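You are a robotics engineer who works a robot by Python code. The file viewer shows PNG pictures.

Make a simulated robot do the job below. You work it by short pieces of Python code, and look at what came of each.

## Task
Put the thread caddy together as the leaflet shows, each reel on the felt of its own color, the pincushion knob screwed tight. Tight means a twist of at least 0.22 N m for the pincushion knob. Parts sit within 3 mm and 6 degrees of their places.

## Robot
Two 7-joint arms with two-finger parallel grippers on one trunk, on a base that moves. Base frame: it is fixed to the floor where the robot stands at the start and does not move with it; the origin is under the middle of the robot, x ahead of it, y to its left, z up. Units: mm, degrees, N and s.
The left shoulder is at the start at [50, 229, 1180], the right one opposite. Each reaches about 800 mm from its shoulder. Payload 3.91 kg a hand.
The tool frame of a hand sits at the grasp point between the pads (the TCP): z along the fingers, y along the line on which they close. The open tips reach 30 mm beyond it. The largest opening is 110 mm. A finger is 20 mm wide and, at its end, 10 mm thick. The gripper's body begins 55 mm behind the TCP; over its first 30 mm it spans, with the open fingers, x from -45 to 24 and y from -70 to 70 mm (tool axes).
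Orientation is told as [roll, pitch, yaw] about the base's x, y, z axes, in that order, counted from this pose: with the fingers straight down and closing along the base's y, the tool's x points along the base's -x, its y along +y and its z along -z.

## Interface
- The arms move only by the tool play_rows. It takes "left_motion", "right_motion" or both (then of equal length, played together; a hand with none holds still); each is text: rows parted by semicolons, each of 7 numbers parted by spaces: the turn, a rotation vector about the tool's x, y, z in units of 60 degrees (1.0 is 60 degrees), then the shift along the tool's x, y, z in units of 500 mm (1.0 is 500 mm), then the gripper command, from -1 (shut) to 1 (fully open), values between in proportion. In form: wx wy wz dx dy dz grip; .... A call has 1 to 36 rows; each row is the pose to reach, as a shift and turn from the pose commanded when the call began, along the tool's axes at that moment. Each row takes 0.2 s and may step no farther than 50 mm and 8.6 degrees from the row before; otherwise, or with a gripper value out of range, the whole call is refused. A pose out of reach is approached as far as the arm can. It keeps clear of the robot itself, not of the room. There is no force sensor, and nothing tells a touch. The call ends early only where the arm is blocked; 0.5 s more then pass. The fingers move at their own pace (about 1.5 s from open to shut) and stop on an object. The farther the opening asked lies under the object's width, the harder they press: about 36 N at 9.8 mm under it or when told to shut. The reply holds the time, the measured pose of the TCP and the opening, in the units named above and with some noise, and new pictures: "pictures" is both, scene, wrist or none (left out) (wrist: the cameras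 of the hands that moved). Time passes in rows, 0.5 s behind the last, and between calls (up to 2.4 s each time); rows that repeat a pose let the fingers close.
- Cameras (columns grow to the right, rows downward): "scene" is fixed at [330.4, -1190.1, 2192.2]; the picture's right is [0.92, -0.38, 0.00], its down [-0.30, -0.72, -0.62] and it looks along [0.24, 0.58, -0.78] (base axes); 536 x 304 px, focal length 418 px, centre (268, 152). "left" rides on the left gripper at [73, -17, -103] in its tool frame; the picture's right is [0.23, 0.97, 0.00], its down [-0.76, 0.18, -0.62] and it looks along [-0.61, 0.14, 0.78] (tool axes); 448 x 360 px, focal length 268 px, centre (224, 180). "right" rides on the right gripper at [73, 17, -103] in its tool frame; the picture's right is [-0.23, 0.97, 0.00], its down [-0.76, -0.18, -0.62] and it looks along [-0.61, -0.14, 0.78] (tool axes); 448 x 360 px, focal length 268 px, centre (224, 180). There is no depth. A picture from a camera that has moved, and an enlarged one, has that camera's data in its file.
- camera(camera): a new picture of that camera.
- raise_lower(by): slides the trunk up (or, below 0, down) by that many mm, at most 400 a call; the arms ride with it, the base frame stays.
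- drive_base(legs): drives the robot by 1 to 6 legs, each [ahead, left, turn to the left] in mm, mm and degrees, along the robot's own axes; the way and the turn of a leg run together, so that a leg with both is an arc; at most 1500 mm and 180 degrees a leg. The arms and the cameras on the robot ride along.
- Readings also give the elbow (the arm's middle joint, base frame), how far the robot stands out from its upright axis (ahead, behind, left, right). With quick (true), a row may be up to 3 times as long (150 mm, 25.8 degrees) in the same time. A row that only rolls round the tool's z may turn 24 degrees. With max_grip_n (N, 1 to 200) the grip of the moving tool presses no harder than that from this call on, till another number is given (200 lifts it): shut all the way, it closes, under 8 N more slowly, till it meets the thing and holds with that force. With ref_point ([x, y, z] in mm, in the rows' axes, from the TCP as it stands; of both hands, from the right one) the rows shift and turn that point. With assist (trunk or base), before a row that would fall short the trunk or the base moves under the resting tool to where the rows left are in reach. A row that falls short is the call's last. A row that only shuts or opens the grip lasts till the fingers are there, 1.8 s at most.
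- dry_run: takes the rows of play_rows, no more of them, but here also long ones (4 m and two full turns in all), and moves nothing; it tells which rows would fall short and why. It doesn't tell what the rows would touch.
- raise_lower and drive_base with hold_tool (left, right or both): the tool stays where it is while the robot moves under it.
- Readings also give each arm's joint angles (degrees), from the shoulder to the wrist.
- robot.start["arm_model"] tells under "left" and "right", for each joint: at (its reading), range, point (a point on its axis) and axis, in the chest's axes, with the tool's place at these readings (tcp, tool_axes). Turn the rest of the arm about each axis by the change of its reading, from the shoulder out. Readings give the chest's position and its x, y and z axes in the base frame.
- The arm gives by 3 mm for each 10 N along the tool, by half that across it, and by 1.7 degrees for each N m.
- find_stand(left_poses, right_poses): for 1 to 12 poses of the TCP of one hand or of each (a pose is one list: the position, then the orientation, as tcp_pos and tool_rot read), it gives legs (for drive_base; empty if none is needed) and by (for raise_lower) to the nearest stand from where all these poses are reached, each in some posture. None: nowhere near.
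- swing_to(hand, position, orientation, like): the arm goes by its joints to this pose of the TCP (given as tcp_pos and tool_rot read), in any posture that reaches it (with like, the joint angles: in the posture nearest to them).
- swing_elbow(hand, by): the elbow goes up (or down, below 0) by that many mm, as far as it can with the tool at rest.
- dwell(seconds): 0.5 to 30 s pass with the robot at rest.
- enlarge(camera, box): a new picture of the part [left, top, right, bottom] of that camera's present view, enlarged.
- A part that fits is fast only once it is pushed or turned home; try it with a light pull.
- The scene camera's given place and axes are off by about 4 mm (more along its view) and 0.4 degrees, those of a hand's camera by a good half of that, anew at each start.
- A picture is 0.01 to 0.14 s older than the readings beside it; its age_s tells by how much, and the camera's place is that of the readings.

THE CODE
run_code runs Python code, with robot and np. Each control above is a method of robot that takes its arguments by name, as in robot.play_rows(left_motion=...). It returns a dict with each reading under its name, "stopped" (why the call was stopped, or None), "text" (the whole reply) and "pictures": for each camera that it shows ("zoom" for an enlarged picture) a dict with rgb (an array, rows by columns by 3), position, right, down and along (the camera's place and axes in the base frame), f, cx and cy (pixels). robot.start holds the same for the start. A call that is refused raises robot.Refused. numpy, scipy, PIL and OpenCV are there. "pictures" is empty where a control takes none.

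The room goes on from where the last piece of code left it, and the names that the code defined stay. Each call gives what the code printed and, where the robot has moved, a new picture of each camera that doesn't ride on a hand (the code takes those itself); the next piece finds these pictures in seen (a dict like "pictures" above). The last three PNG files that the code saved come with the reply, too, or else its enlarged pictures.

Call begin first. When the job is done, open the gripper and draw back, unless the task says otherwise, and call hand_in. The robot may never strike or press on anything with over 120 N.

Request:
begin()

```text
The code runs in /workdir/runs/start0.
time_s: 0.0
left_tcp_pos: [412.1, 58.0, 1138.3]
left_tool_rot: [0.0, -0.1, 0.1]
left_finger_gap: 110.1
left_joint angles: [112.5, 24.7, -90.3, 98.7, -68.3, 95.7, -104.9]
left_elbow: [318.3, 340.1, 1289.6]
right_tcp_pos: [390.7, -277.8, 1044.9]
right_tool_rot: [0.0, -0.1, 0.0]
right_finger_gap: 109.9
right_joint angles: [-30.3, 133.9, 24.9, 117.8, -60.6, 63.0, -138.2]
right_elbow: [173.8, -449.9, 1360.6]
trunk travel left (down, up): [-400.0, 103.0]
robot x, y, heading: [4.6, 2.1, 0.1]
stands out: [458.0, 295.0, 395.0, 521.0]
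chest position: [0.2, 0.6, 1179.9]
chest axes: [[1.0, 0.0, 0.0], [0.0, 1.0, 0.0], [0.0, 0.0, 1.0]]
at 0 s; pictures: scene
```

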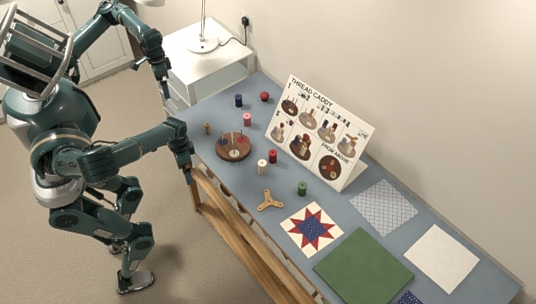

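```python
print(robot.start.keys())
print(robot.start['arm_model'])
from PIL import Image
import cv2
def save(p,name,scale=1):
    im=Image.fromarray(np.asarray(p['rgb']).astype(np.uint8))
    if scale!=1: im=im.resize((int(im.width*scale),int(im.height*scale)),Image.LANCZOS)
    im.save(name)
r=robot.enlarge(camera='scene',box=[260,65,380,200]); z1=r['pictures']['zoom']; print(z1['rgb'].shape, {k:v for k,v in z1.items() if k!='rgb'})
save(z1,'a.png',2)
r=robot.enlarge(camera='scene',box=[190,80,320,220]); z2=r['pictures']['zoom']
save(z2,'b.png',2)
print(r['text'])
```

```text
dict_keys(['stopped', 'text', 'time_s', 'left_tcp_pos', 'left_tool_rot', 'left_finger_gap', 'left_joint angles', 'left_elbow', 'right_tcp_pos', 'right_tool_rot', 'right_finger_gap', 'right_joint angles', 'right_elbow', 'trunk travel left (down, up)', 'robot x, y, heading', 'stands out', 'chest position', 'chest axes', 'pictures', 'arm_model'])
{'left': {'at': [112.54, 24.69, -90.31, 98.67, -68.33, 95.75, -104.87], 'range': [[-66.0, 170.0], [-23.0, 147.0], [-147.0, 147.0], [2.0, 144.0], [-164.0, 164.0], [-115.0, 115.0], [-172.0, 172.0]], 'point': [[50.0, 164.6, 0.0], [50.0, 229.0, 0.0], [128.0, 267.8, 32.4], [317.9, 340.3, 111.1], [360.3, 253.5, 128.1], [412.8, 57.5, 148.7], [412.8, 57.4, 93.7]], 'axis': [[0.0, -1.0, 0.0], [-0.3833, 0.0, 0.9236], [-0.8392, -0.4176, -0.3482], [0.3812, 0.0049, -0.9245], [-0.2569, 0.9612, -0.1009], [0.9661, 0.2583, 0.0003], [-0.0005, 0.0007, 1.0]], 'slides': [False, False, False, False, False, False, False], 'tcp': [412.8, 57.3, -41.3], 'tool_axes': [[-1.0, -0.0016, -0.0005], [-0.0016, 1.0, -0.0007], [0.0005, -0.0007, -1.0]]}, 'right': {'at': [-30.33, 133.9, 24.87, 117.83, -60.6, 63.04, -138.2], 'range': [[-66.0, 170.0], [-23.0, 147.0], [-147.0, 147.0], [2.0, 144.0],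 [-164.0, 164.0], [-115.0, 115.0], [-172.0, 172.0]], 'point': [[50.0, -164.6, 0.0], [50.0, -229.0, 0.0], [82.6, -296.0, 55.7], [177.3, -446.6, 181.6], [256.0, -399.5, 146.8], [391.5, -278.3, 54.4], [391.5, -278.3, -0.6]], 'axis': [[0.0, -1.0, 0.0], [-0.8631, 0.0, 0.505], [0.3501, -0.7206, 0.5985], [-0.0328, 0.6291, 0.7766], [0.6644, 0.5942, -0.4532], [-0.6666, 0.7454, 0.0001], [0.0001, 0.0002, -1.0]], 'slides': [False, False, False, False, False, False, False], 'tcp': [391.5, -278.3, -135.6], 'tool_axes': [[-1.0, 0.0, -0.0001], [0.0, 1.0, 0.0002], [0.0001, 0.0002, -1.0]]}}
(304, 536, 3) {'position': array([  330.4, -1190.1,  2192.2]), 'right': array([ 0.9248, -0.3804,  0.    ]), 'down': array([-0.2974, -0.723 , -0.6236]), 'along': array([ 0.2372,  0.5767, -0.7817]), 'f': 940.4, 'cx': 150.9, 'cy': 195.9, 'age_s': 0.043}
2.17 times; it has an f, cx and cy of its own
at 0 s; pictures: a.png, b.png
```

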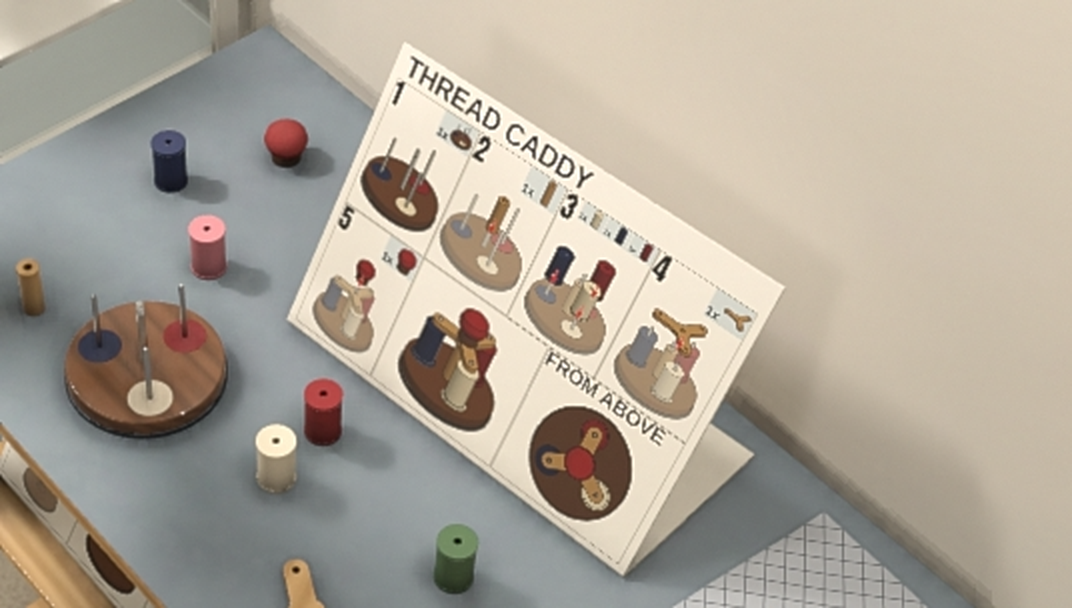

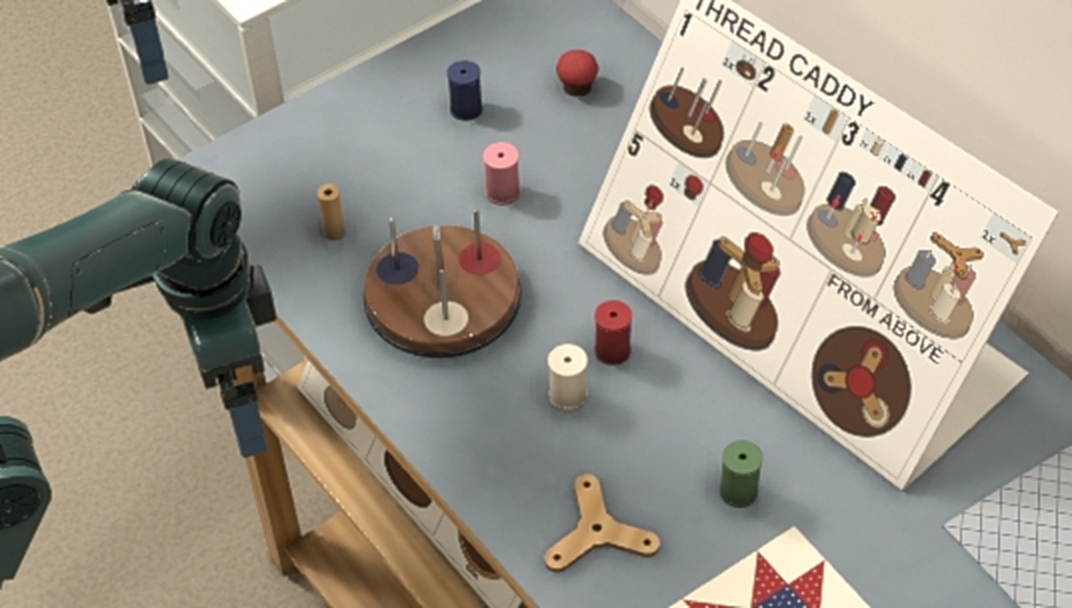

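```python
r=robot.enlarge(camera='scene',box=[266,76,336,126]); save(r['pictures']['zoom'],'a.png',2)
r=robot.enlarge(camera='scene',box=[300,100,380,150]); save(r['pictures']['zoom'],'b.png',2)
r=robot.enlarge(camera='scene',box=[262,115,352,190]); save(r['pictures']['zoom'],'c.png',2)
```

```text
at 0 s; pictures: a.png, b.png, c.png
```

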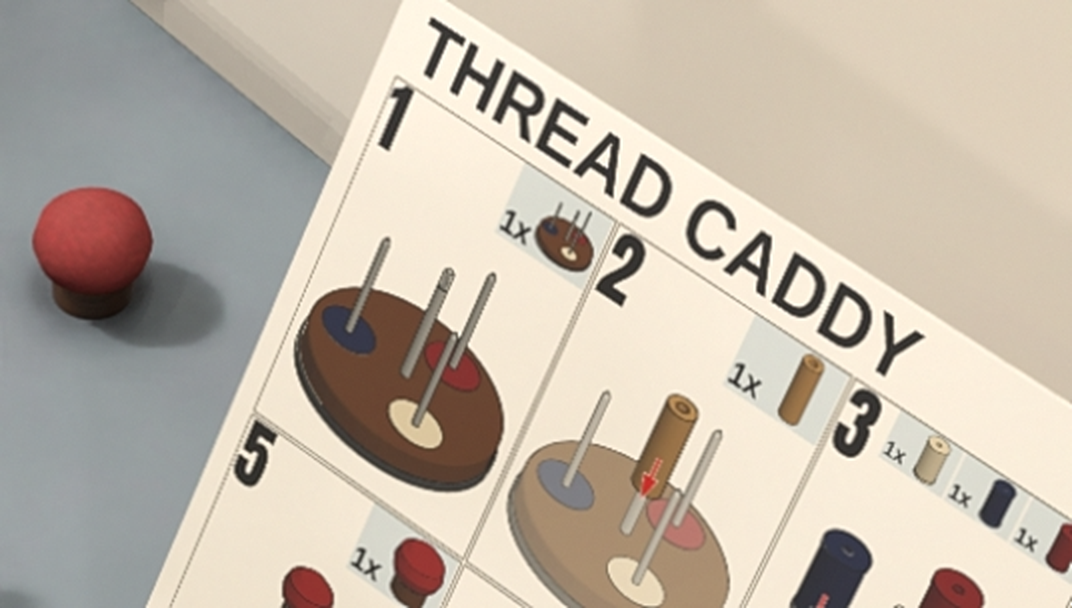

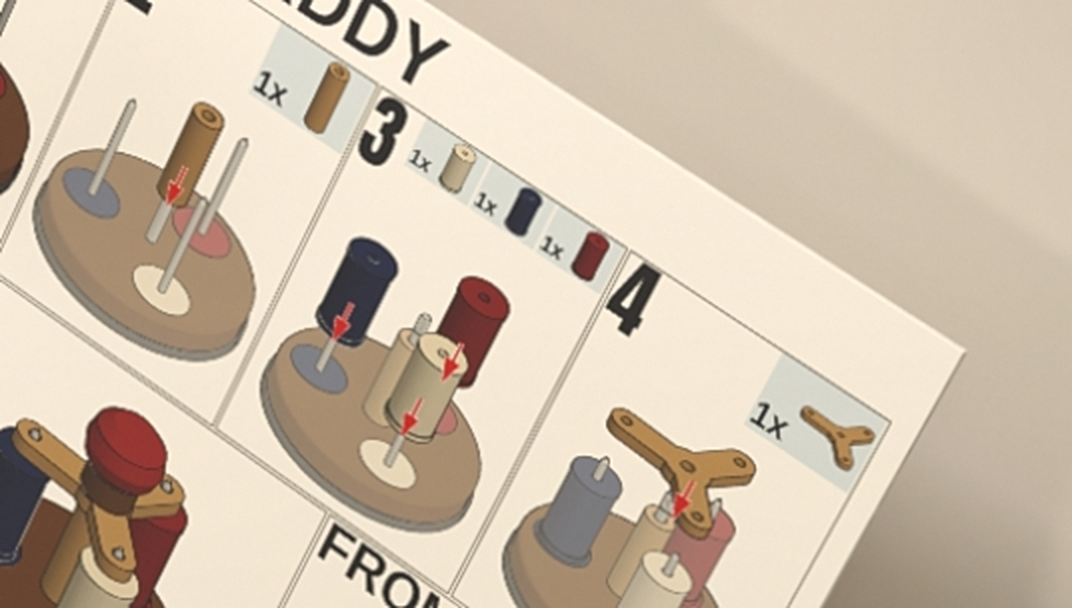

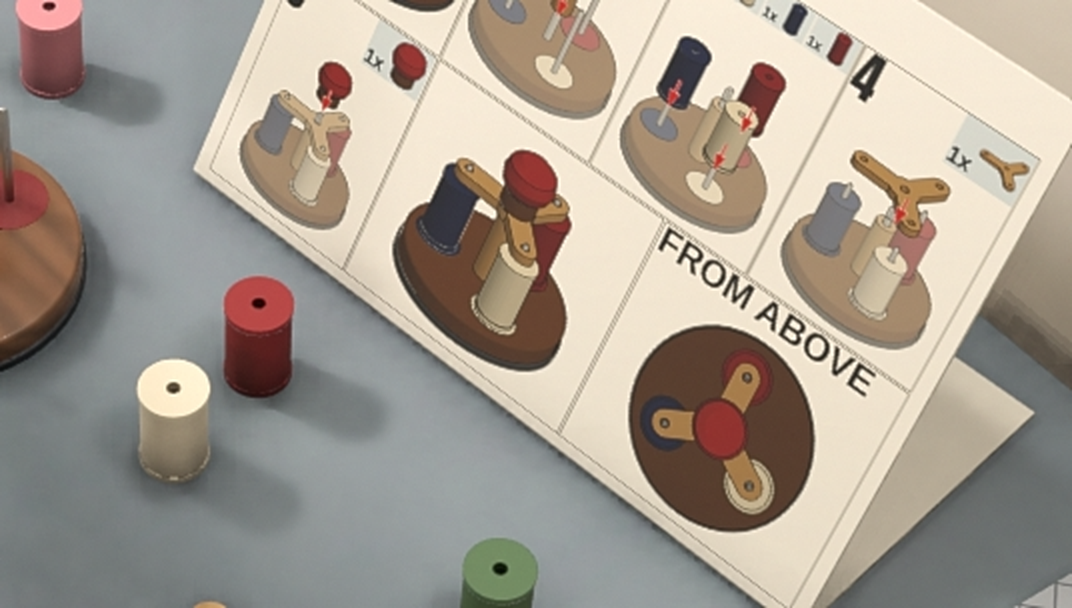

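```python
L=robot.camera(camera='left'); R=robot.camera(camera='right')
pl=L['pictures']['left']; pr=R['pictures']['right']
save(pl,'a.png',2); save(pr,'b.png',2)
for p in (pl,pr): print({k:v for k,v in p.items() if k!='rgb'})
S=robot.camera(camera='scene')['pictures']['scene']; save(S,'c.png',2)
print(L['text'])
```

```text
{'position': array([ 340. ,   39.1, 1240.1]), 'right': array([-0.2282,  0.9736, -0.0016]), 'down': array([0.7614, 0.1795, 0.6228]), 'along': array([ 0.6067,  0.1409, -0.7824]), 'f': 267.7, 'cx': 224.0, 'cy': 180.0, 'age_s': 0.027}
{'position': array([ 318.2, -261.4, 1146.9]), 'right': array([0.2275, 0.9737, 0.001 ]), 'down': array([ 0.7622, -0.1787,  0.6222]), 'along': array([ 0.606 , -0.1407, -0.7829]), 'f': 267.7, 'cx': 224.0, 'cy': 180.0, 'age_s': 0.029}
taken
at 0 s; pictures: a.png, b.png, c.png
```

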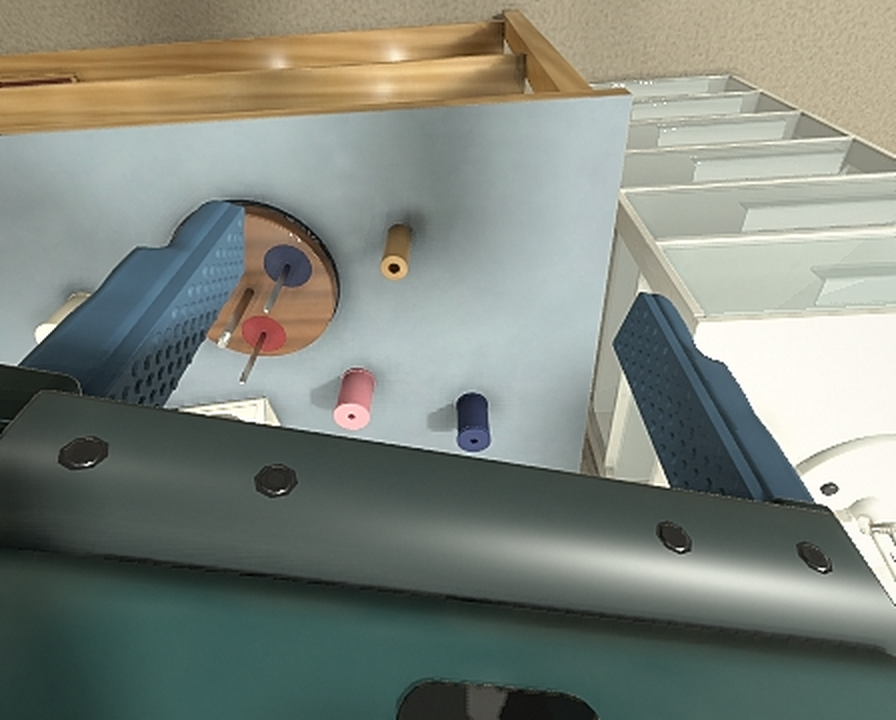

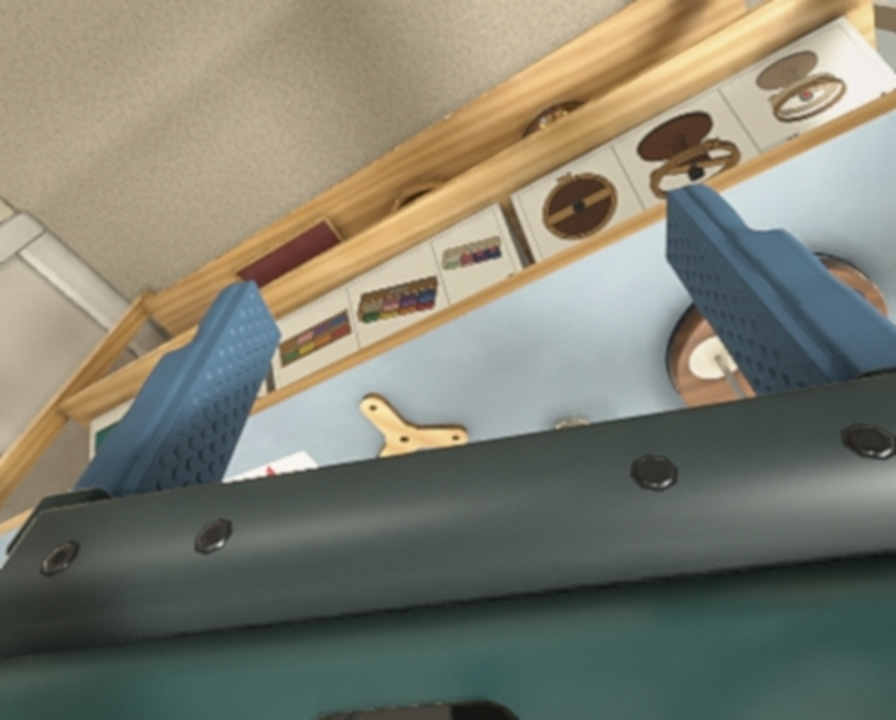

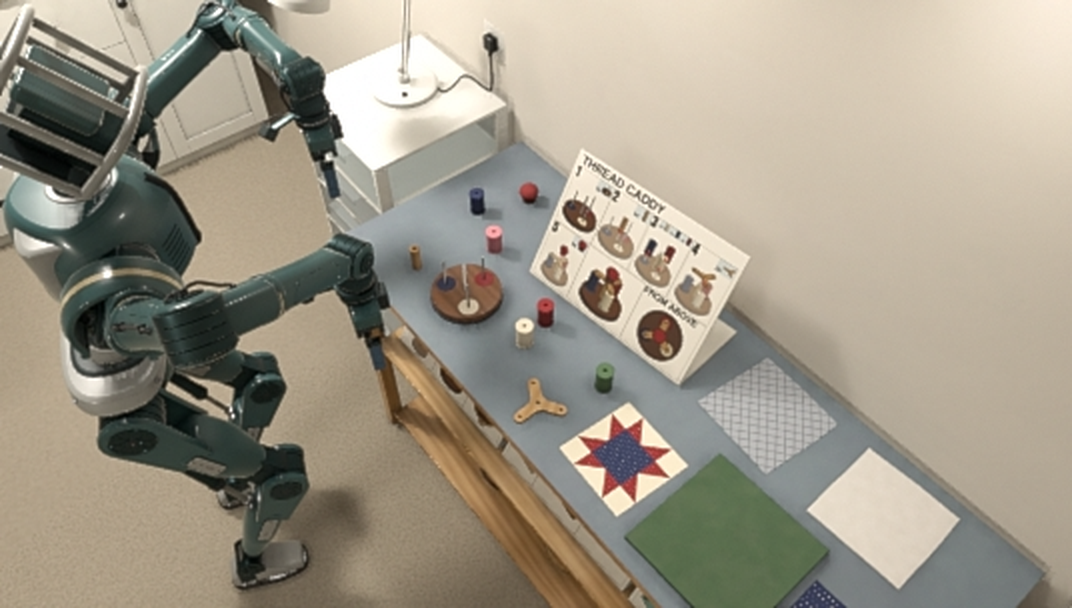

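```python
from scipy.spatial.transform import Rotation as Rot
np.set_printoptions(precision=2,suppress=True,linewidth=150)
def ray(p,u,v,s=1):
    u=u/s; v=v/s
    d=np.array(p['along'])+np.array(p['right'])*(u-p['cx'])/p['f']+np.array(p['down'])*(v-p['cy'])/p['f']
    return np.array(p['position'],float), d/np.linalg.norm(d)
def tri(rays):
    A=np.zeros((3,3)); b=np.zeros(3)
    for o,d in rays:
        M=np.eye(3)-np.outer(d,d); A+=M; b+=M@o
    x=np.linalg.solve(A,b)
    return x,[float(np.linalg.norm(np.cross(x-o,d))) for o,d in rays]
def onz(r,z):
    o,d=r; return o+d*(z-o[2])/d[2]
def proj(p,X,s=1):
    d=np.array(X,float)-np.array(p['position'])
    z=d@np.array(p['along'])
    return np.array([p['cx']+p['f']*(d@np.array(p['right']))/z, p['cy']+p['f']*(d@np.array(p['down']))/z])*s
for n,a,b in [('sleeve',(329,191),(395,268)),('pink',(501,154),(351,417)),('navy',(464,70),(473,441)),('navyfelt',(397,268),(288,266)),('redfelt',(479,258),(264,333)),('redpin',(477,211),(242,382)),('post',(437,228),(223,343))]:
    print(n,tri([ray(z2,*a,2),ray(pl,*b,2)]))
print('plate',tri([ray(z2,597,527,2),ray(pr,403,439,2)]))
print('creamfelt',tri([ray(z2,446,319,2),ray(pr,716,358,2)]))
```

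```text
sleeve (array([554.99,  44.21, 852.03]), [2.3699752899138335, 2.3699752899137723])
pink (array([732.39,  28.75, 851.05]), [3.1073890819017094, 3.1073890819019696])
navy (array([738.34, 157.69, 851.56]), [2.6262919187818796, 2.6262919187823175])
navyfelt (array([593.23, -47.82, 817.31]), [3.187799978967467, 3.187799978967391])
redfelt (array([672.23, -66.91, 818.  ]), [2.9331112418453364, 2.933111241845008])
redpin (array([673.74, -67.09, 888.16]), [3.2547243207765493, 3.254724320776423])
post (array([628.96, -79.48, 894.91]), [2.693255989967821, 2.6932559899677866])
plate (array([ 666.32, -388.27,  798.57]), [3.7183094511136465, 3.718309451113549])
creamfelt (array([ 616.97, -119.89,  814.19]), [5.83964516720406, 5.839645167204045])
at 0 s; pictures: none, as the robot has not moved
```

```python
for n,a,z in [('red',(613,314),851),('cream',(567,359),851),('green',(742,456),851),('knob top',(577,62),840),('knob bot',(578,88),795),('leaflet BL',(580,243),795),('leaflet BR',(903,489),795),('table FL',(180,162),795),('front',(530,600),795),('pl a',(587,484),800),('pl b',(650,542),800),('pl c',(557,557),800),('pl ctr',(597,527),800),('leaf back',(1027,373),795)]:
    print(n,onz(ray(z2,*a,2),z))
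for n,a,z in [('table BL',(519,142),795),('table BR',(1046,572),795),('leafTL',(583,149),1000),('leafTR',(749,258),1000)]:
    print(n,onz(ray(S,*a,2),z))
print(robot.start['text'])
```

```text
red [ 754.74 -209.6   851.  ]
cream [ 694.66 -242.56  851.  ]
green [ 798.39 -402.25  851.  ]
knob top [856.17 131.58 840.  ]
knob bot [859.33 137.26 795.  ]
leaflet BL [777.14 -70.8  795.  ]
leaflet BR [ 938.57 -458.24  795.  ]
table FL [429.18 194.32 795.  ]
front [ 581.51 -436.04  795.  ]
pl a [ 672.13 -346.3   800.  ]
pl b [ 700.79 -424.63  800.  ]
pl c [ 618.37 -407.44  800.  ]
pl ctr [ 663.04 -392.19  800.  ]
leaf back [1112.01 -386.63  795.  ]
table BL [914.16 342.3  795.  ]
table BR [ 1335.79 -1030.12   795.  ]
leafTL [ 947.     44.17 1000.  ]
leafTR [1111.15 -361.37 1000.  ]
time_s: 0.0
left_tcp_pos: [412.1, 58.0, 1138.3]
left_tool_rot: [0.0, -0.1, 0.1]
left_finger_gap: 110.1
left_joint angles: [112.5, 24.7, -90.3, 98.7, -68.3, 95.7, -104.9]
left_elbow: [318.3, 340.1, 1289.6]
right_tcp_pos: [390.7, -277.8, 1044.9]
right_tool_rot: [0.0, -0.1, 0.0]
right_finger_gap: 109.9
right_joint angles: [-30.3, 133.9, 24.9, 117.8, -60.6, 63.0, -138.2]
right_elbow: [173.8, -449.9, 1360.6]
trunk travel left (down, up): [-400.0, 103.0]
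robot x, y, heading: [4.6, 2.1, 0.1]
stands out: [458.0, 295.0, 395.0, 521.0]
chest position: [0.2, 0.6, 1179.9]
chest axes: [[1.0, 0.0, 0.0], [0.0, 1.0, 0.0], [0.0, 0.0, 1.0]]
at 0 s; pictures: none, as the robot has not moved
```

```python
print('toe',onz(ray(S,305,552,2),30),'heel',onz(ray(S,237,575,2),30))
for z in (400,450,500): print('knee',z,onz(ray(S,305,487,2),z))
print('tableleg',onz(ray(S,396,425,2),0))
zz=robot.enlarge(camera='scene',box=[0,120,280,304])['pictures']['zoom']; save(zz,'a.png',2)
def fs(l=None,r=None):
    k={}
    if l: k['left_poses']=l
    if r: k['right_poses']=r
    try:
        o=robot.find_stand(**k); print(o['text'])
    except Exception as e: print('ERR',e)
fs(l=[[629,-79,850,0,0,15],[629,-79,980,0,0,15],[555,44,850,0,0,15],[738,158,850,0,0,15]])
fs(l=[[629,-79,850,0,0,15],[629,-79,980,0,0,15],[555,44,850,0,0,15],[738,158,850,0,0,15],[857,135,830,0,0,15]])
fs(l=[[629,-79,850,0,0,15],[629,-79,980,0,0,15],[555,44,850,0,0,15],[738,158,850,0,0,15],[755,-210,850,0,0,0],[695,-243,850,0,0,0]])
fs(l=[[629,-79,850,0,0,15],[629,-79,980,0,0,15],[665,-390,825,0,0,0],[755,-210,850,0,0,0],[695,-243,850,0,0,0]])
```

```text
toe [  91.36 -145.24   30.  ] heel [ -87.9  -139.17   30.  ]
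knee 400 [ 166.97 -168.46  400.  ]
knee 450 [ 171.53 -196.96  450.  ]
knee 500 [ 176.09 -225.47  500.  ]
tableleg [428.68 156.63   0.  ]
legs: [[150.0, 0.0, 0.0], [0.0, 0.0, -15.0]]
by: -100.0
legs: [[150.0, 0.0, 0.0], [0.0, 0.0, -60.0]]
by: 0.0
legs: [[225.0, -225.0, 0.0], [0.0, 0.0, -15.0]]
by: 0.0
legs: [[225.0, -300.0, 0.0], [0.0, 0.0, -15.0]]
by: 0.0
at 0 s; pictures: scene, a.png
```

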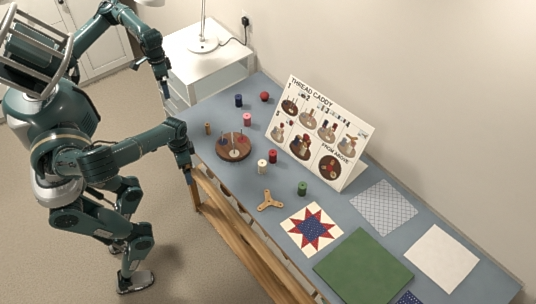

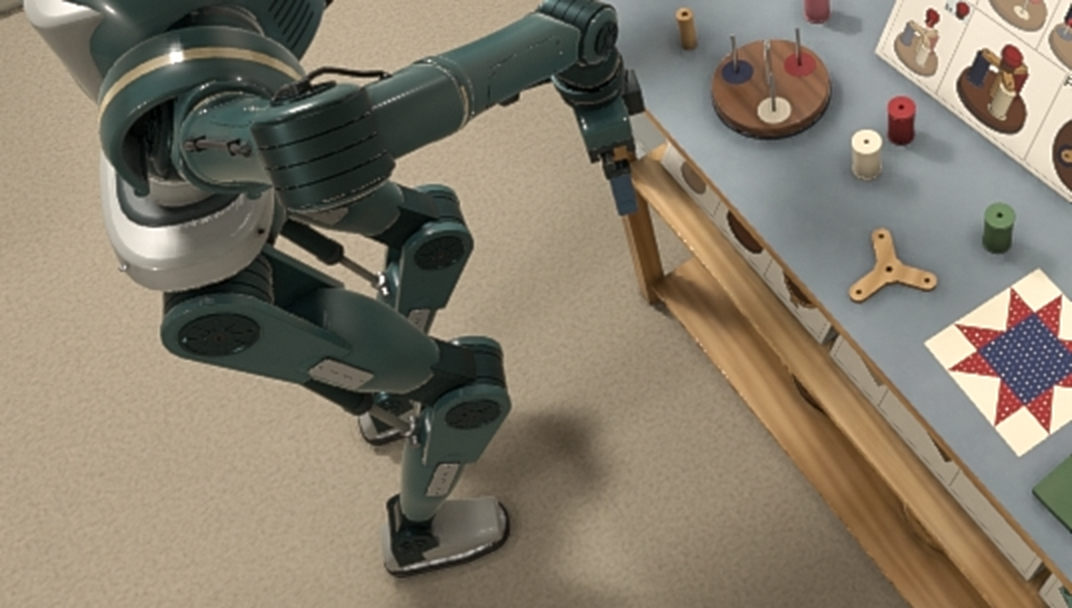

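```python
import time
t=time.time()
for i in range(6):
    o=robot.camera(camera='left'); p=o['pictures']['left']
    print(p['position'],p['along'],[ (k,o[k]) for k in o if k not in('pictures','text','stopped')])
print(time.time()-t)
for i in range(4):
    o=robot.dwell(seconds=0.5); print(o['time_s'],o['left_tcp_pos'],o['left_tool_rot'],o['left_joint angles'],o['robot x, y, heading'],o['chest position'])
print(o['text'])
```

```text
[ 340.    39.1 1240.1] [ 0.61  0.14 -0.78] [('taken', '')]
[ 340.    39.1 1240.1] [ 0.61  0.14 -0.78] [('taken', '')]
[ 340.    39.1 1240.1] [ 0.61  0.14 -0.78] [('taken', '')]
[ 340.    39.1 1240.1] [ 0.61  0.14 -0.78] [('taken', '')]
[ 340.    39.1 1240.1] [ 0.61  0.14 -0.78] [('taken', '')]
[ 340.    39.1 1240.1] [ 0.61  0.14 -0.78] [('taken', '')]
4.312902927398682
0.5 [412.1, 58.0, 1138.3] [0.0, -0.1, 0.1] [112.5, 24.7, -90.3, 98.7, -68.3, 95.7, -104.9] [4.6, 2.1, 0.1] [0.2, 0.6, 1179.9]
1.0 [412.1, 58.0, 1138.3] [0.0, -0.1, 0.1] [112.5, 24.7, -90.3, 98.7, -68.3, 95.7, -104.9] [4.6, 2.1, 0.1] [0.2, 0.6, 1179.9]
1.5 [412.1, 58.0, 1138.3] [0.0, -0.1, 0.1] [112.5, 24.7, -90.3, 98.7, -68.3, 95.7, -104.9] [4.6, 2.1, 0.1] [0.2, 0.6, 1179.9]
2.0 [412.1, 58.0, 1138.3] [0.0, -0.1, 0.1] [112.5, 24.7, -90.3, 98.7, -68.3, 95.7, -104.9] [4.6, 2.1, 0.1] [0.2, 0.6, 1179.9]
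time_s: 2.0
left_tcp_pos: [412.1, 58.0, 1138.3]
left_tool_rot: [0.0, -0.1, 0.1]
left_finger_gap: 110.1
left_joint angles: [112.5, 24.7, -90.3, 98.7, -68.3, 95.7, -104.9]
left_elbow: [318.3, 340.1, 1289.6]
right_tcp_pos: [390.7, -277.7, 1044.9]
right_tool_rot: [0.0, -0.1, 0.0]
right_finger_gap: 109.9
right_joint angles: [-30.3, 133.9, 24.9, 117.8, -60.6, 63.0, -138.2]
right_elbow: [173.8, -449.9, 1360.6]
trunk travel left (down, up): [-400.0, 103.0]
robot x, y, heading: [4.6, 2.1, 0.1]
stands out: [458.0, 295.0, 395.0, 521.0]
chest position: [0.2, 0.6, 1179.9]
chest axes: [[1.0, 0.0, 0.0], [0.0, 1.0, 0.0], [0.0, 0.0, 1.0]]
at 2 s; pictures: scene
```

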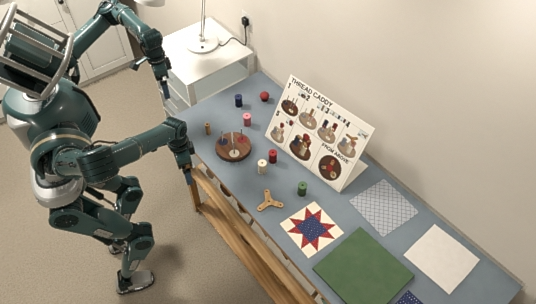

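```python
R0=np.diag([-1.,1,-1])
def Rrpy(rpy): return Rot.from_euler('xyz',rpy,degrees=True).as_matrix()@R0
def rpyR(R): return Rot.from_matrix(R@R0.T).as_euler('xyz',degrees=True)
ST={'last':o}
def meas(h,o=None):
    o=o or ST['last']; return np.array(o[h+'_tcp_pos'],float),Rrpy(o[h+'_tool_rot'])
CMD={}
GR={'left':1.0,'right':1.0}
def resync(h=None):
    for k in ([h] if h else ['left','right']): CMD[k]=meas(k)
resync()
def brief(h,o=None):
    o=o or ST['last']
    print(h,'pos',o[h+'_tcp_pos'],'rot',o[h+'_tool_rot'],'gap',o[h+'_finger_gap'],'J',o[h+'_joint angles'],'stop',o['stopped'])
for z in (1200,1300,1400,1500): print('lamp',z,onz(ray(S,295,5,2),z))
o=robot.drive_base(legs=[[0,-200,0],[0,0,15]]); ST['last']=o; print(o['text'])
```

```text
lamp 1200 [ 466.88  489.41 1200.  ]
lamp 1300 [ 453.12  320.14 1300.  ]
lamp 1400 [ 439.37  150.87 1400.  ]
lamp 1500 [ 425.61  -18.41 1500.  ]
time_s: 5.4
left_tcp_pos: [384.2, -42.1, 1138.9]
left_tool_rot: [-0.1, 0.0, 14.6]
left_finger_gap: 110.1
left_joint angles: [112.5, 24.7, -90.3, 98.7, -68.3, 95.7, -104.9]
left_elbow: [223.8, 206.6, 1291.3]
right_tcp_pos: [447.9, -371.9, 1043.9]
right_tool_rot: [0.1, 0.0, 14.5]
right_finger_gap: 109.9
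right_joint angles: [-30.4, 133.9, 24.9, 117.8, -60.6, 63.1, -138.2]
right_elbow: [282.5, -589.6, 1364.9]
trunk travel left (down, up): [-400.0, 103.0]
robot x, y, heading: [-1.4, -201.5, 14.6]
stands out: [458.0, 295.0, 395.0, 521.0]
chest position: [-0.6, -201.0, 1178.8]
chest axes: [[0.9682, 0.2503, 0.0001], [-0.2503, 0.9682, 0.0002], [0.0, -0.0002, 1.0]]
at 5 s; pictures: scene
```

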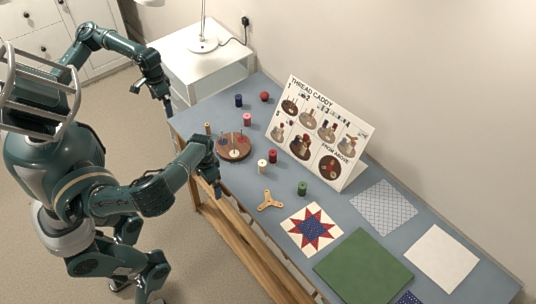

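```python
o=robot.drive_base(legs=[[235,-50,0]]); ST['last']=o; print(o['text']); resync()
def cam(h):
    return robot.camera(camera=h)['pictures'][h]
pl2=cam('left'); save(pl2,'a.png',2)
pr2=cam('right'); save(pr2,'b.png',2)
```

```text
time_s: 7.4
left_tcp_pos: [615.5, -31.6, 1138.3]
left_tool_rot: [0.0, -0.1, 14.8]
left_finger_gap: 110.1
left_joint angles: [112.5, 24.7, -90.3, 98.7, -68.3, 95.7, -104.9]
left_elbow: [449.5, 218.4, 1293.0]
right_tcp_pos: [679.6, -361.1, 1045.0]
right_tool_rot: [0.0, 0.0, 14.7]
right_finger_gap: 109.9
right_joint angles: [-30.3, 133.9, 24.9, 117.8, -60.6, 63.0, -138.2]
right_elbow: [512.9, -579.5, 1363.1]
trunk travel left (down, up): [-400.0, 103.0]
robot x, y, heading: [228.8, -190.4, 14.3]
stands out: [458.0, 295.0, 395.0, 521.0]
chest position: [231.7, -190.5, 1179.7]
chest axes: [[0.9672, 0.254, -0.0005], [-0.254, 0.9672, 0.0002], [0.0005, 0.0, 1.0]]
at 7 s; pictures: scene, a.png, b.png
```

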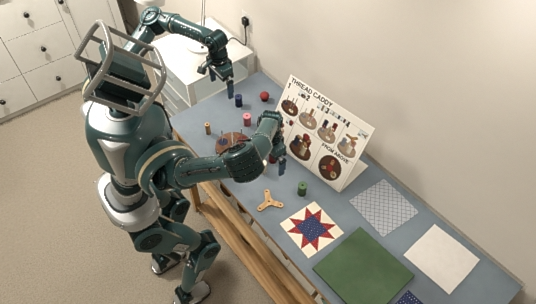

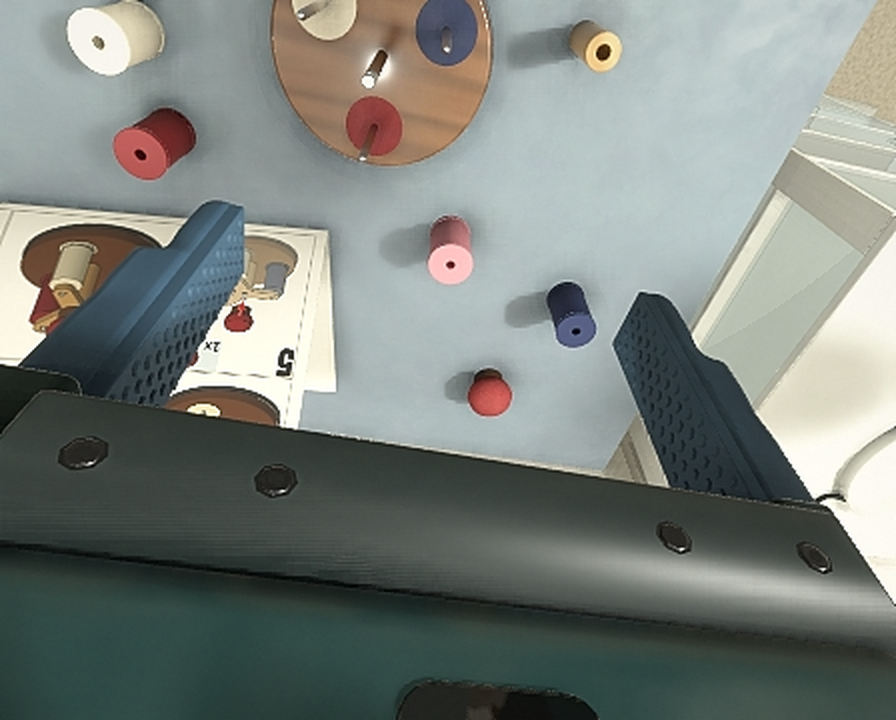

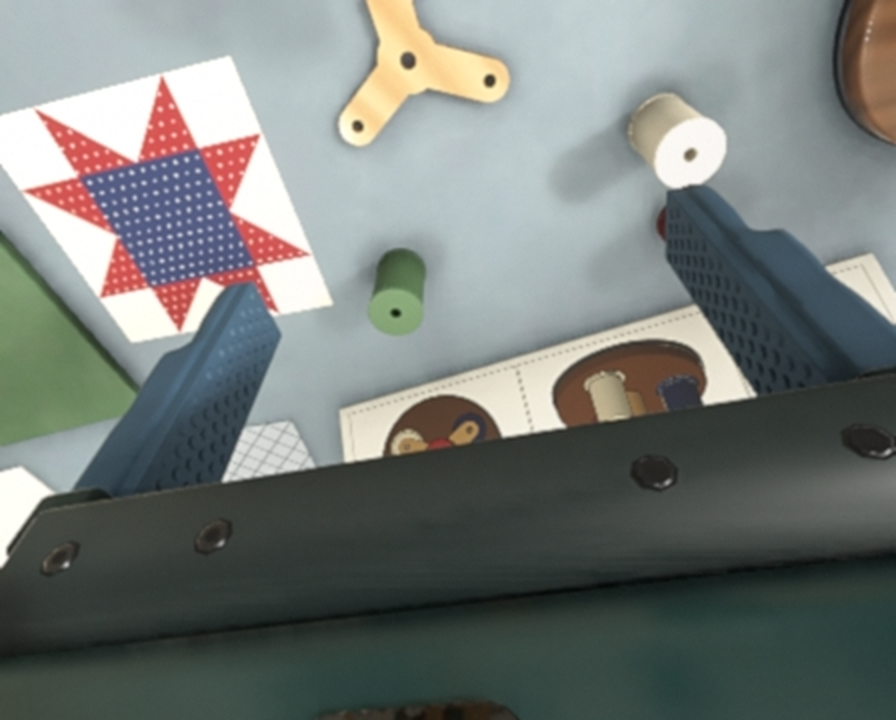

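```python
def rows_for(h,way,step=40.,astep=7.,rollstep=20.):
    # way: list of (pos,R,grip[,step]); returns list of absolute (pos,R,grip)
    p,R=CMD[h]; out=[]
    for w in way:
        q,Q,g=np.array(w[0],float),w[1],w[2]
        st=w[3] if len(w)>3 else step
        rv=Rot.from_matrix(R.T@Q).as_rotvec(); ang=np.degrees(np.linalg.norm(rv)); d=np.linalg.norm(q-p)
        n=max(1,int(np.ceil(max(d/st,ang/astep)-1e-9)))
        for i in range(1,n+1):
            out.append((p+(q-p)*i/n,R@Rot.from_rotvec(rv*i/n).as_matrix(),g))
        p,R=q,Q
    return out
def fmt(h,rows):
    p0,Rc=CMD[h]; s=[]
    for p,R,g in rows:
        rv=np.degrees(Rot.from_matrix(Rc.T@R).as_rotvec())/60; d=Rc.T@(p-p0)/500
        s.append(' '.join('%.6f'%x for x in [*rv,*d,g]))
    return '; '.join(s)
def play(h,rows,verbose=True,**kw):
    i=0
    while i<len(rows):
        ch=rows[i:i+36]
        # keep the turn of a call under 170 deg
        k=0
        for k,(p,R,g) in enumerate(ch):
            if Rot.from_matrix(CMD[h][1].T@R).magnitude()>np.radians(170): ch=ch[:k]; break
        o=robot.play_rows(**{h+'_motion':fmt(h,ch)},**kw); ST['last']=o
        CMD[h]=(ch[-1][0].copy(),ch[-1][1].copy()); GR[h]=ch[-1][2]
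        mp,mR=meas(h,o)
        if o['stopped'] or np.linalg.norm(mp-CMD[h][0])>6:
            print('!! stopped/short:',o['stopped'],'err',mp-CMD[h][0]); print(o['text'][:600]); brief(h); return o
        i+=len(ch)
    if verbose:
        brief(h); print('  err',mp-CMD[h][0],np.degrees(Rot.from_matrix(mR@CMD[h][1].T).as_rotvec()))
    return o
def go(h,pos=None,rpy=None,g=None,step=40.,astep=7.,verbose=True,**kw):
    p,R=CMD[h]
    if pos is None: pos=p
    if rpy is not None: R=Rrpy(rpy) if np.ndim(rpy)==1 else rpy
    if g is None: g=GR[h]
    return play(h,rows_for(h,[(pos,R,g)],step,astep),verbose,**kw)
def dry(h,ways):
    rows=[(np.array(p,float),Rrpy(r),GR[h]) for p,r in ways]
    try: print(robot.dry_run(**{h+'_motion':fmt(h,rows)})['text'])
    except Exception as e: print('ERR',e)
def gap2g(mm): return mm/55-1
dry('left',[([600,-79,1000],[0,0,15]),([629,-79,850],[0,0,15]),([629,-79,950],[0,0,15]),([555,44,950],[0,0,15]),([555,44,835],[0,0,15]),([738,158,950],[0,0,15]),([738,158,835],[0,0,15])])
dry('left',[([600,-79,1000],[0,0,15]),([755,-210,950],[0,0,0]),([755,-210,840],[0,0,0]),([695,-243,840],[0,0,0])])
dry('right',[([560,-600,1000],[0,0,15])])
```

```text
every row is in reach
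left hand would fall short: row 3 (row 3: joint 2 at its end (1 is at the shoulder); short by 56.0 mm and 0.0 degrees; another posture of the arm reaches the last pose; with assist the robot looks for a place from which the rows are in reach)
every row is in reach
at 7 s; pictures: scene
```

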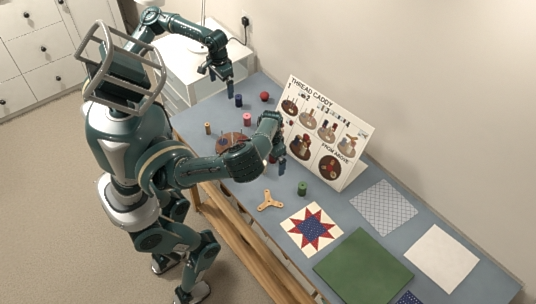

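```python
go('right',[560,-640,1020],[0,0,15])
go('left',[610,-85,1000],[0,0,15])
V=[]
def snap(h='left',name='a.png',s=2):
    p=cam(h); p['tcp']=meas(h); p['cmd']=CMD[h]; p['h']=h
    if name: save(p,name,s)
    return p
v1=snap()
```

```text
!! stopped/short: None err [13.3 29.7 -0.7]
time_s: 10.3
left_tcp_pos: [615.6, -31.6, 1138.4]
left_tool_rot: [0.0, -0.1, 14.8]
left_finger_gap: 110.1
left_joint angles: [112.5, 24.7, -90.3, 98.7, -68.4, 95.7, -104.9]
left_elbow: [451.8, 218.0, 1292.6]
right_tcp_pos: [573.3, -610.3, 1019.3]
right_tool_rot: [0.0, 0.0, 14.9]
right_finger_gap: 109.9
right_joint angles: [83.6, 117.7, -79.9, 125.2, -85.0, 91.9, -172.3]
right_elbow: [288.6, -705.1, 1196.0]
right hand out of reach, approached as far as the arm can: row 8 (row 8: joint 7 at its end (1 is at the shoulder); short by 34.0 mm and 0.0 degrees)
right joints allow a turn about the tool
right pos [573.3, -610.3, 1019.3] rot [0.0, 0.0, 14.9] gap 109.9 J [83.6, 117.7, -79.9, 125.2, -85.0, 91.9, -172.3] stop None
left pos [609.6, -85.7, 999.4] rot [0.1, -0.1, 14.8] gap 110.1 J [100.1, 16.9, -99.5, 103.5, -82.0, 81.6, -94.7] stop None
  err [-0.4 -0.7 -0.6] [ 0.12 -0.07 -0.2 ]
at 12 s; pictures: scene, a.png
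```

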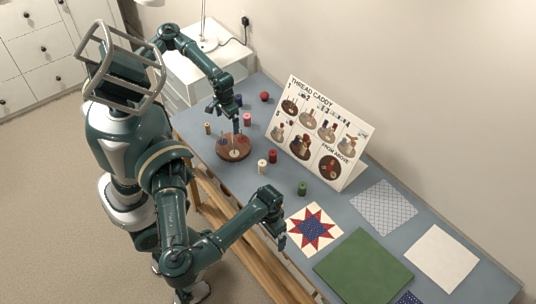

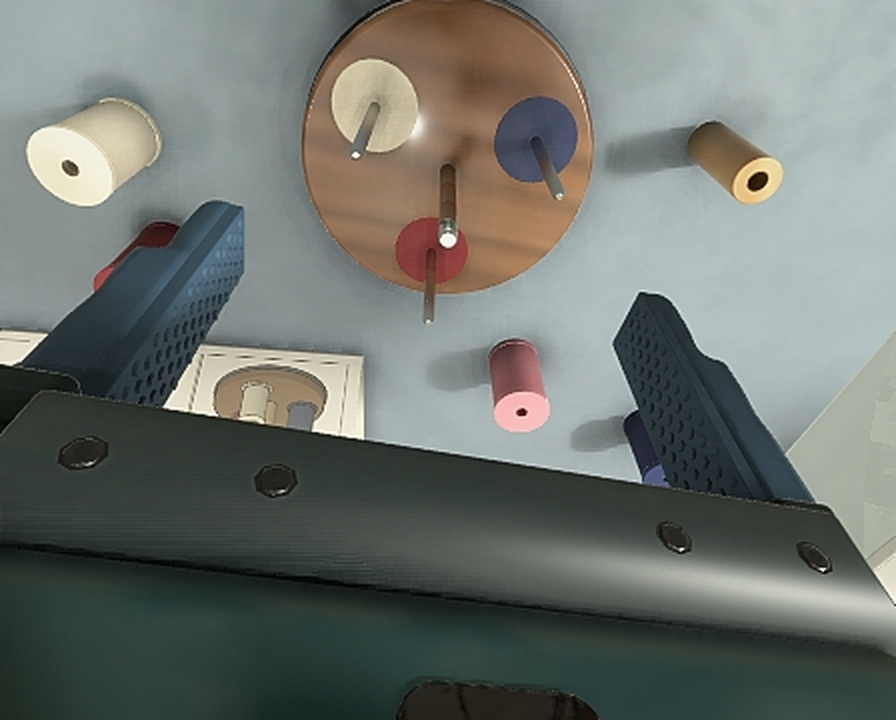

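```python
resync('right')
def zoom(box,h='left',name=None,s=2):
    p=robot.enlarge(camera=h,box=[int(round(b)) for b in box])['pictures']['zoom']
    if h!='scene': p['tcp']=meas(h); p['cmd']=CMD[h]
    p['h']=h
    if name: save(p,name,s)
    return p
za=zoom([145,0,305,170],name='a.png',s=2.5)
zb=zoom([330,50,405,110],name='b.png')
zc=zoom([5,40,90,110],name='c.png')
print(za['rgb'].shape,za['f'],za['cx'],za['cy'])
```

```text
(360, 448, 3) 566.9 221.9 381.2
at 12 s; pictures: a.png, b.png, c.png
```

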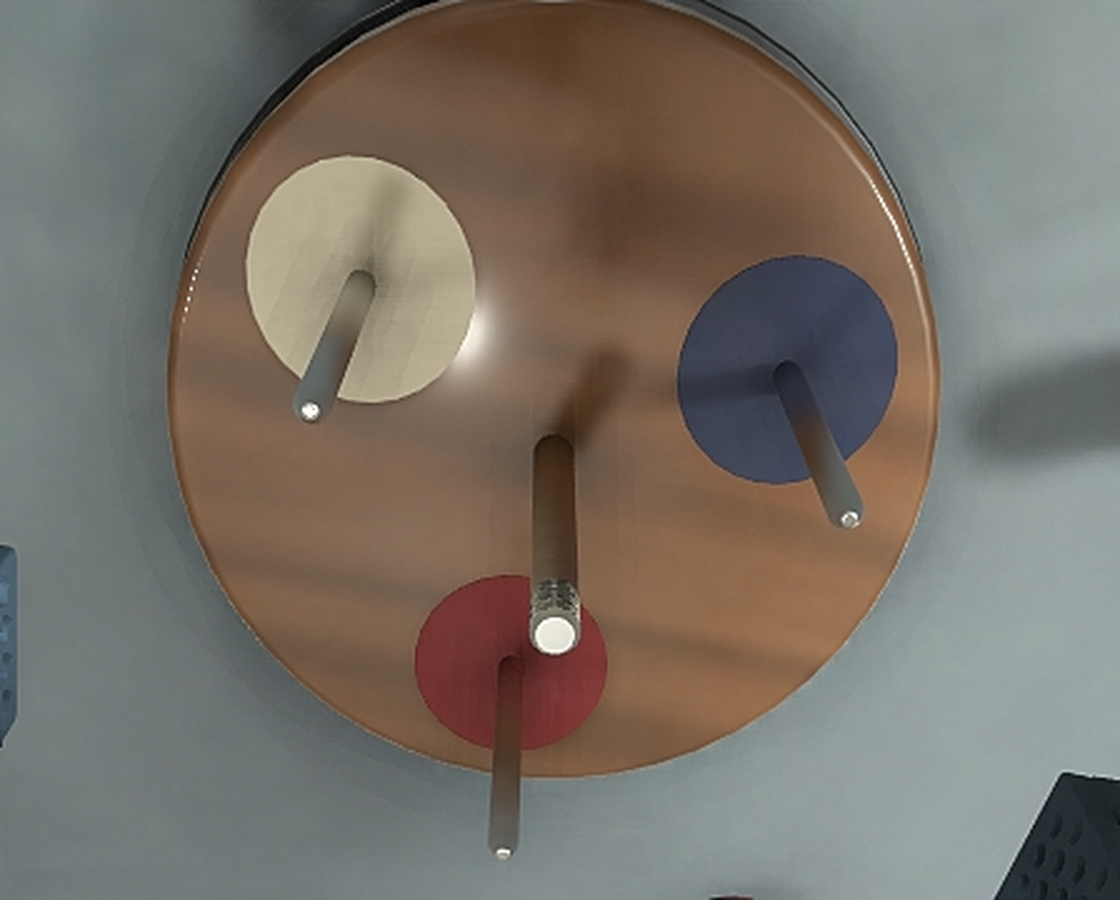

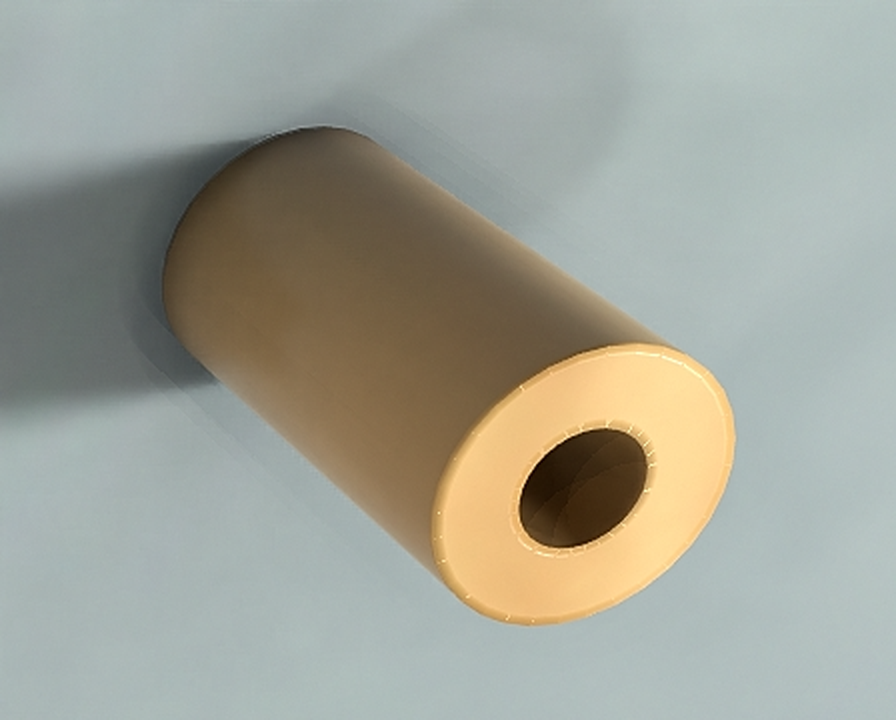

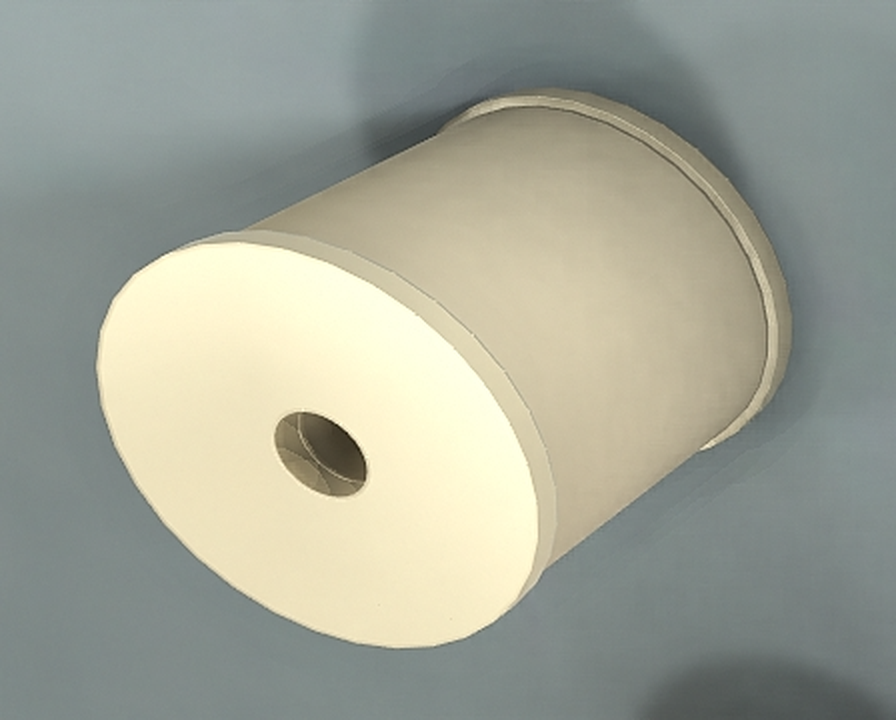

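```python
from scipy.ndimage import map_coordinates, gaussian_filter
from scipy.optimize import least_squares
def projN(p,X):
    d=np.asarray(X,float)-np.array(p['position']); z=d@np.array(p['along'])
    return np.stack([p['cx']+p['f']*(d@np.array(p['right']))/z, p['cy']+p['f']*(d@np.array(p['down']))/z],-1)
PIXOFF=0.5  # continuous coords: pixel centre at +0.5
def sample(p,uv,sig=0.8):
    key='_sm%g'%sig
    if key not in p: p[key]=gaussian_filter(np.asarray(p['rgb'],float),(sig,sig,0))
    im=p[key]
    return np.stack([map_coordinates(im[...,c],[uv[...,1]-PIXOFF,uv[...,0]-PIXOFF],order=1,mode='constant',cval=np.nan) for c in range(3)],-1)
def rect(p,C,half,res,ex=(1,0,0),ey=(0,1,0)):
    n=int(half/res); g=(np.arange(-n,n+1))*res
    X=np.array(C,float)+g[None,:,None]*np.array(ex,float)+g[:,None,None]*np.array(ey,float)
    return sample(p,projN(p,X))
def fitcirc(p,C,r,search=5.,tol=None,angs=None,ex=np.array([1.,0,0]),ey=np.array([0,1.,0]),fixr=False,rtol=0.12):
    C=np.array(C,float)
    th=np.radians(np.arange(0,360,4.) if angs is None else np.array(angs,float)); U=np.stack([np.cos(th),np.sin(th)],-1)
    res=max(0.08,r/60)
    if search>0:
        half=search+r*(1+rtol)+2; im=rect(p,C,half,res,ex,ey); n=im.shape[0]//2
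        im=np.where(np.isnan(im),np.nanmean(im),im)
        sg=max(1.5,0.25/res)
        gx=gaussian_filter(im,(sg,sg,0),order=(0,1,0)); gy=gaussian_filter(im,(sg,sg,0),order=(1,0,0))
        m=int(search/res); best=None
        for rr in ([r] if fixr else r*np.linspace(1-rtol,1+rtol,9)):
            acc=np.zeros((2*m+1,2*m+1))
            for u in U[::2]:
                ox,oy=int(round(u[0]*rr/res)),int(round(u[1]*rr/res))
                sl=(slice(n+oy-m,n+oy+m+1),slice(n+ox-m,n+ox+m+1))
                acc+=np.sqrt(np.linalg.norm(gx[sl]*u[0]+gy[sl]*u[1],axis=-1))
            k=np.unravel_index(acc.argmax(),acc.shape)
            if best is None or acc[k]>best[0]: best=(acc[k],k,rr)
        _,k,r=best; C=C+ex*(k[1]-m)*res+ey*(k[0]-m)*res
    tol=tol or max(0.5,0.04*r)
    for it in range(2):
        rs=np.linspace(r-tol,r+tol,41)
        X=C+(U[:,0,None]*rs)[...,None]*ex+(U[:,1,None]*rs)[...,None]*ey
        pr_=sample(p,projN(p,X)); g=np.linalg.norm(np.gradient(pr_,axis=1),axis=-1)
        ok=~np.isnan(g).any(1); g=np.nan_to_num(g)
        k=g.argmax(1); ok&=(k>1)&(k<39)&(g.max(1)>0.3*np.median(g.max(1)))
        w=np.clip(g-0.7*g.max(1,keepdims=True),0,None)*(abs(np.arange(41)[None]-k[:,None])<7)
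        re=(w*rs).sum(1)/np.maximum(w.sum(1),1e-9)
        P=U[ok]*re[ok,None]
        if len(P)<8: return None
        f=lambda x: np.linalg.norm(P-x[:2],axis=1)-(r if fixr else x[2])
        s=least_squares(f,[0,0,r],loss='cauchy',f_scale=max(0.04,0.006*r))
        C=C+ex*s.x[0]+ey*s.x[1]; 
        if not fixr: r=s.x[2]
    e=f(s.x); inl=(abs(e)<max(0.12,0.012*r)).sum()/len(th)
    return dict(C=C,r=r,inl=inl,uv=projN(p,C))
def zat(X,h='left',half=37,p0=None,name=None,s=2):
    p0=p0 or cam(h); u,v=proj(p0,X); W,H=(448,360) if h!='scene' else (536,304); hv=half*H/W
    if not(0<u<W and 0<v<H): return None
    u=np.clip(u,half,W-half); v=np.clip(v,hv,H-hv)
    return zoom([u-half,v-hv,u+half,v+hv],h,name,s)
F={'creamfelt':([617,-122,817],19.5),'navyfelt':([593,-48,817],19.5),'redfelt':([672,-67,817],19.5),'sleeve':([555,44,852],4.4),'cream':([690,-240,851],3.2),'pink':([732,29,851],3.2)}
for n,pp,uv,s in [('creamfelt',za,(362,281),2.5),('navyfelt',za,(787,370),2.5),('redfelt',za,(511,664),2.5),('sleeve',zb,(584,488),2),('cream',zc,(322,454),2)]:
    X=onz(ray(pp,*uv,s),F[n][0][2]); print(n,X,fitcirc(pp,X,F[n][1],3))
print(fitcirc(zb,onz(ray(zb,584,488,2),852),10,2)); print(fitcirc(zc,onz(ray(zc,322,454,2),851),16,2))
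```

```text
creamfelt [ 618.28 -121.92  817.  ] {'C': array([ 619.04, -121.7 ,  817.  ]), 'r': np.float64(21.220738140901712), 'inl': np.float64(0.9), 'uv': array([144.57, 114.16])}
navyfelt [594.5  -43.18 817.  ] {'C': array([595.34, -42.64, 817.  ]), 'r': np.float64(21.249279868989657), 'inl': np.float64(0.9444444444444444), 'uv': array([314.76, 150.12])}
redfelt [675.18 -62.   817.  ] {'C': array([675.84, -61.68, 817.  ]), 'r': np.float64(21.37640771844978), 'inl': np.float64(0.8555555555555555), 'uv': array([204.37, 266.78])}
sleeve [554.91  49.87 852.  ] {'C': array([555.02,  49.88, 852.  ]), 'r': np.float64(4.746904709677924), 'inl': np.float64(1.0), 'uv': array([291.52, 244.62])}
cream [ 700.42 -236.33  851.  ] {'C': array([ 700.55, -236.39,  851.  ]), 'r': np.float64(3.825191690618108), 'inl': np.float64(1.0), 'uv': array([160.48, 227.43])}
{'C': array([555.03,  49.84, 852.  ]), 'r': np.float64(11.167170337812117), 'inl': np.float64(0.8777777777777778), 'uv': array([291.34, 244.55])}
{'C': array([ 700.48, -236.33,  851.  ]), 'r': np.float64(18.204497820607976), 'inl': np.float64(0.9888888888888889), 'uv': array([160.86, 227.25])}
at 12 s; pictures: none, as the robot has not moved
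```

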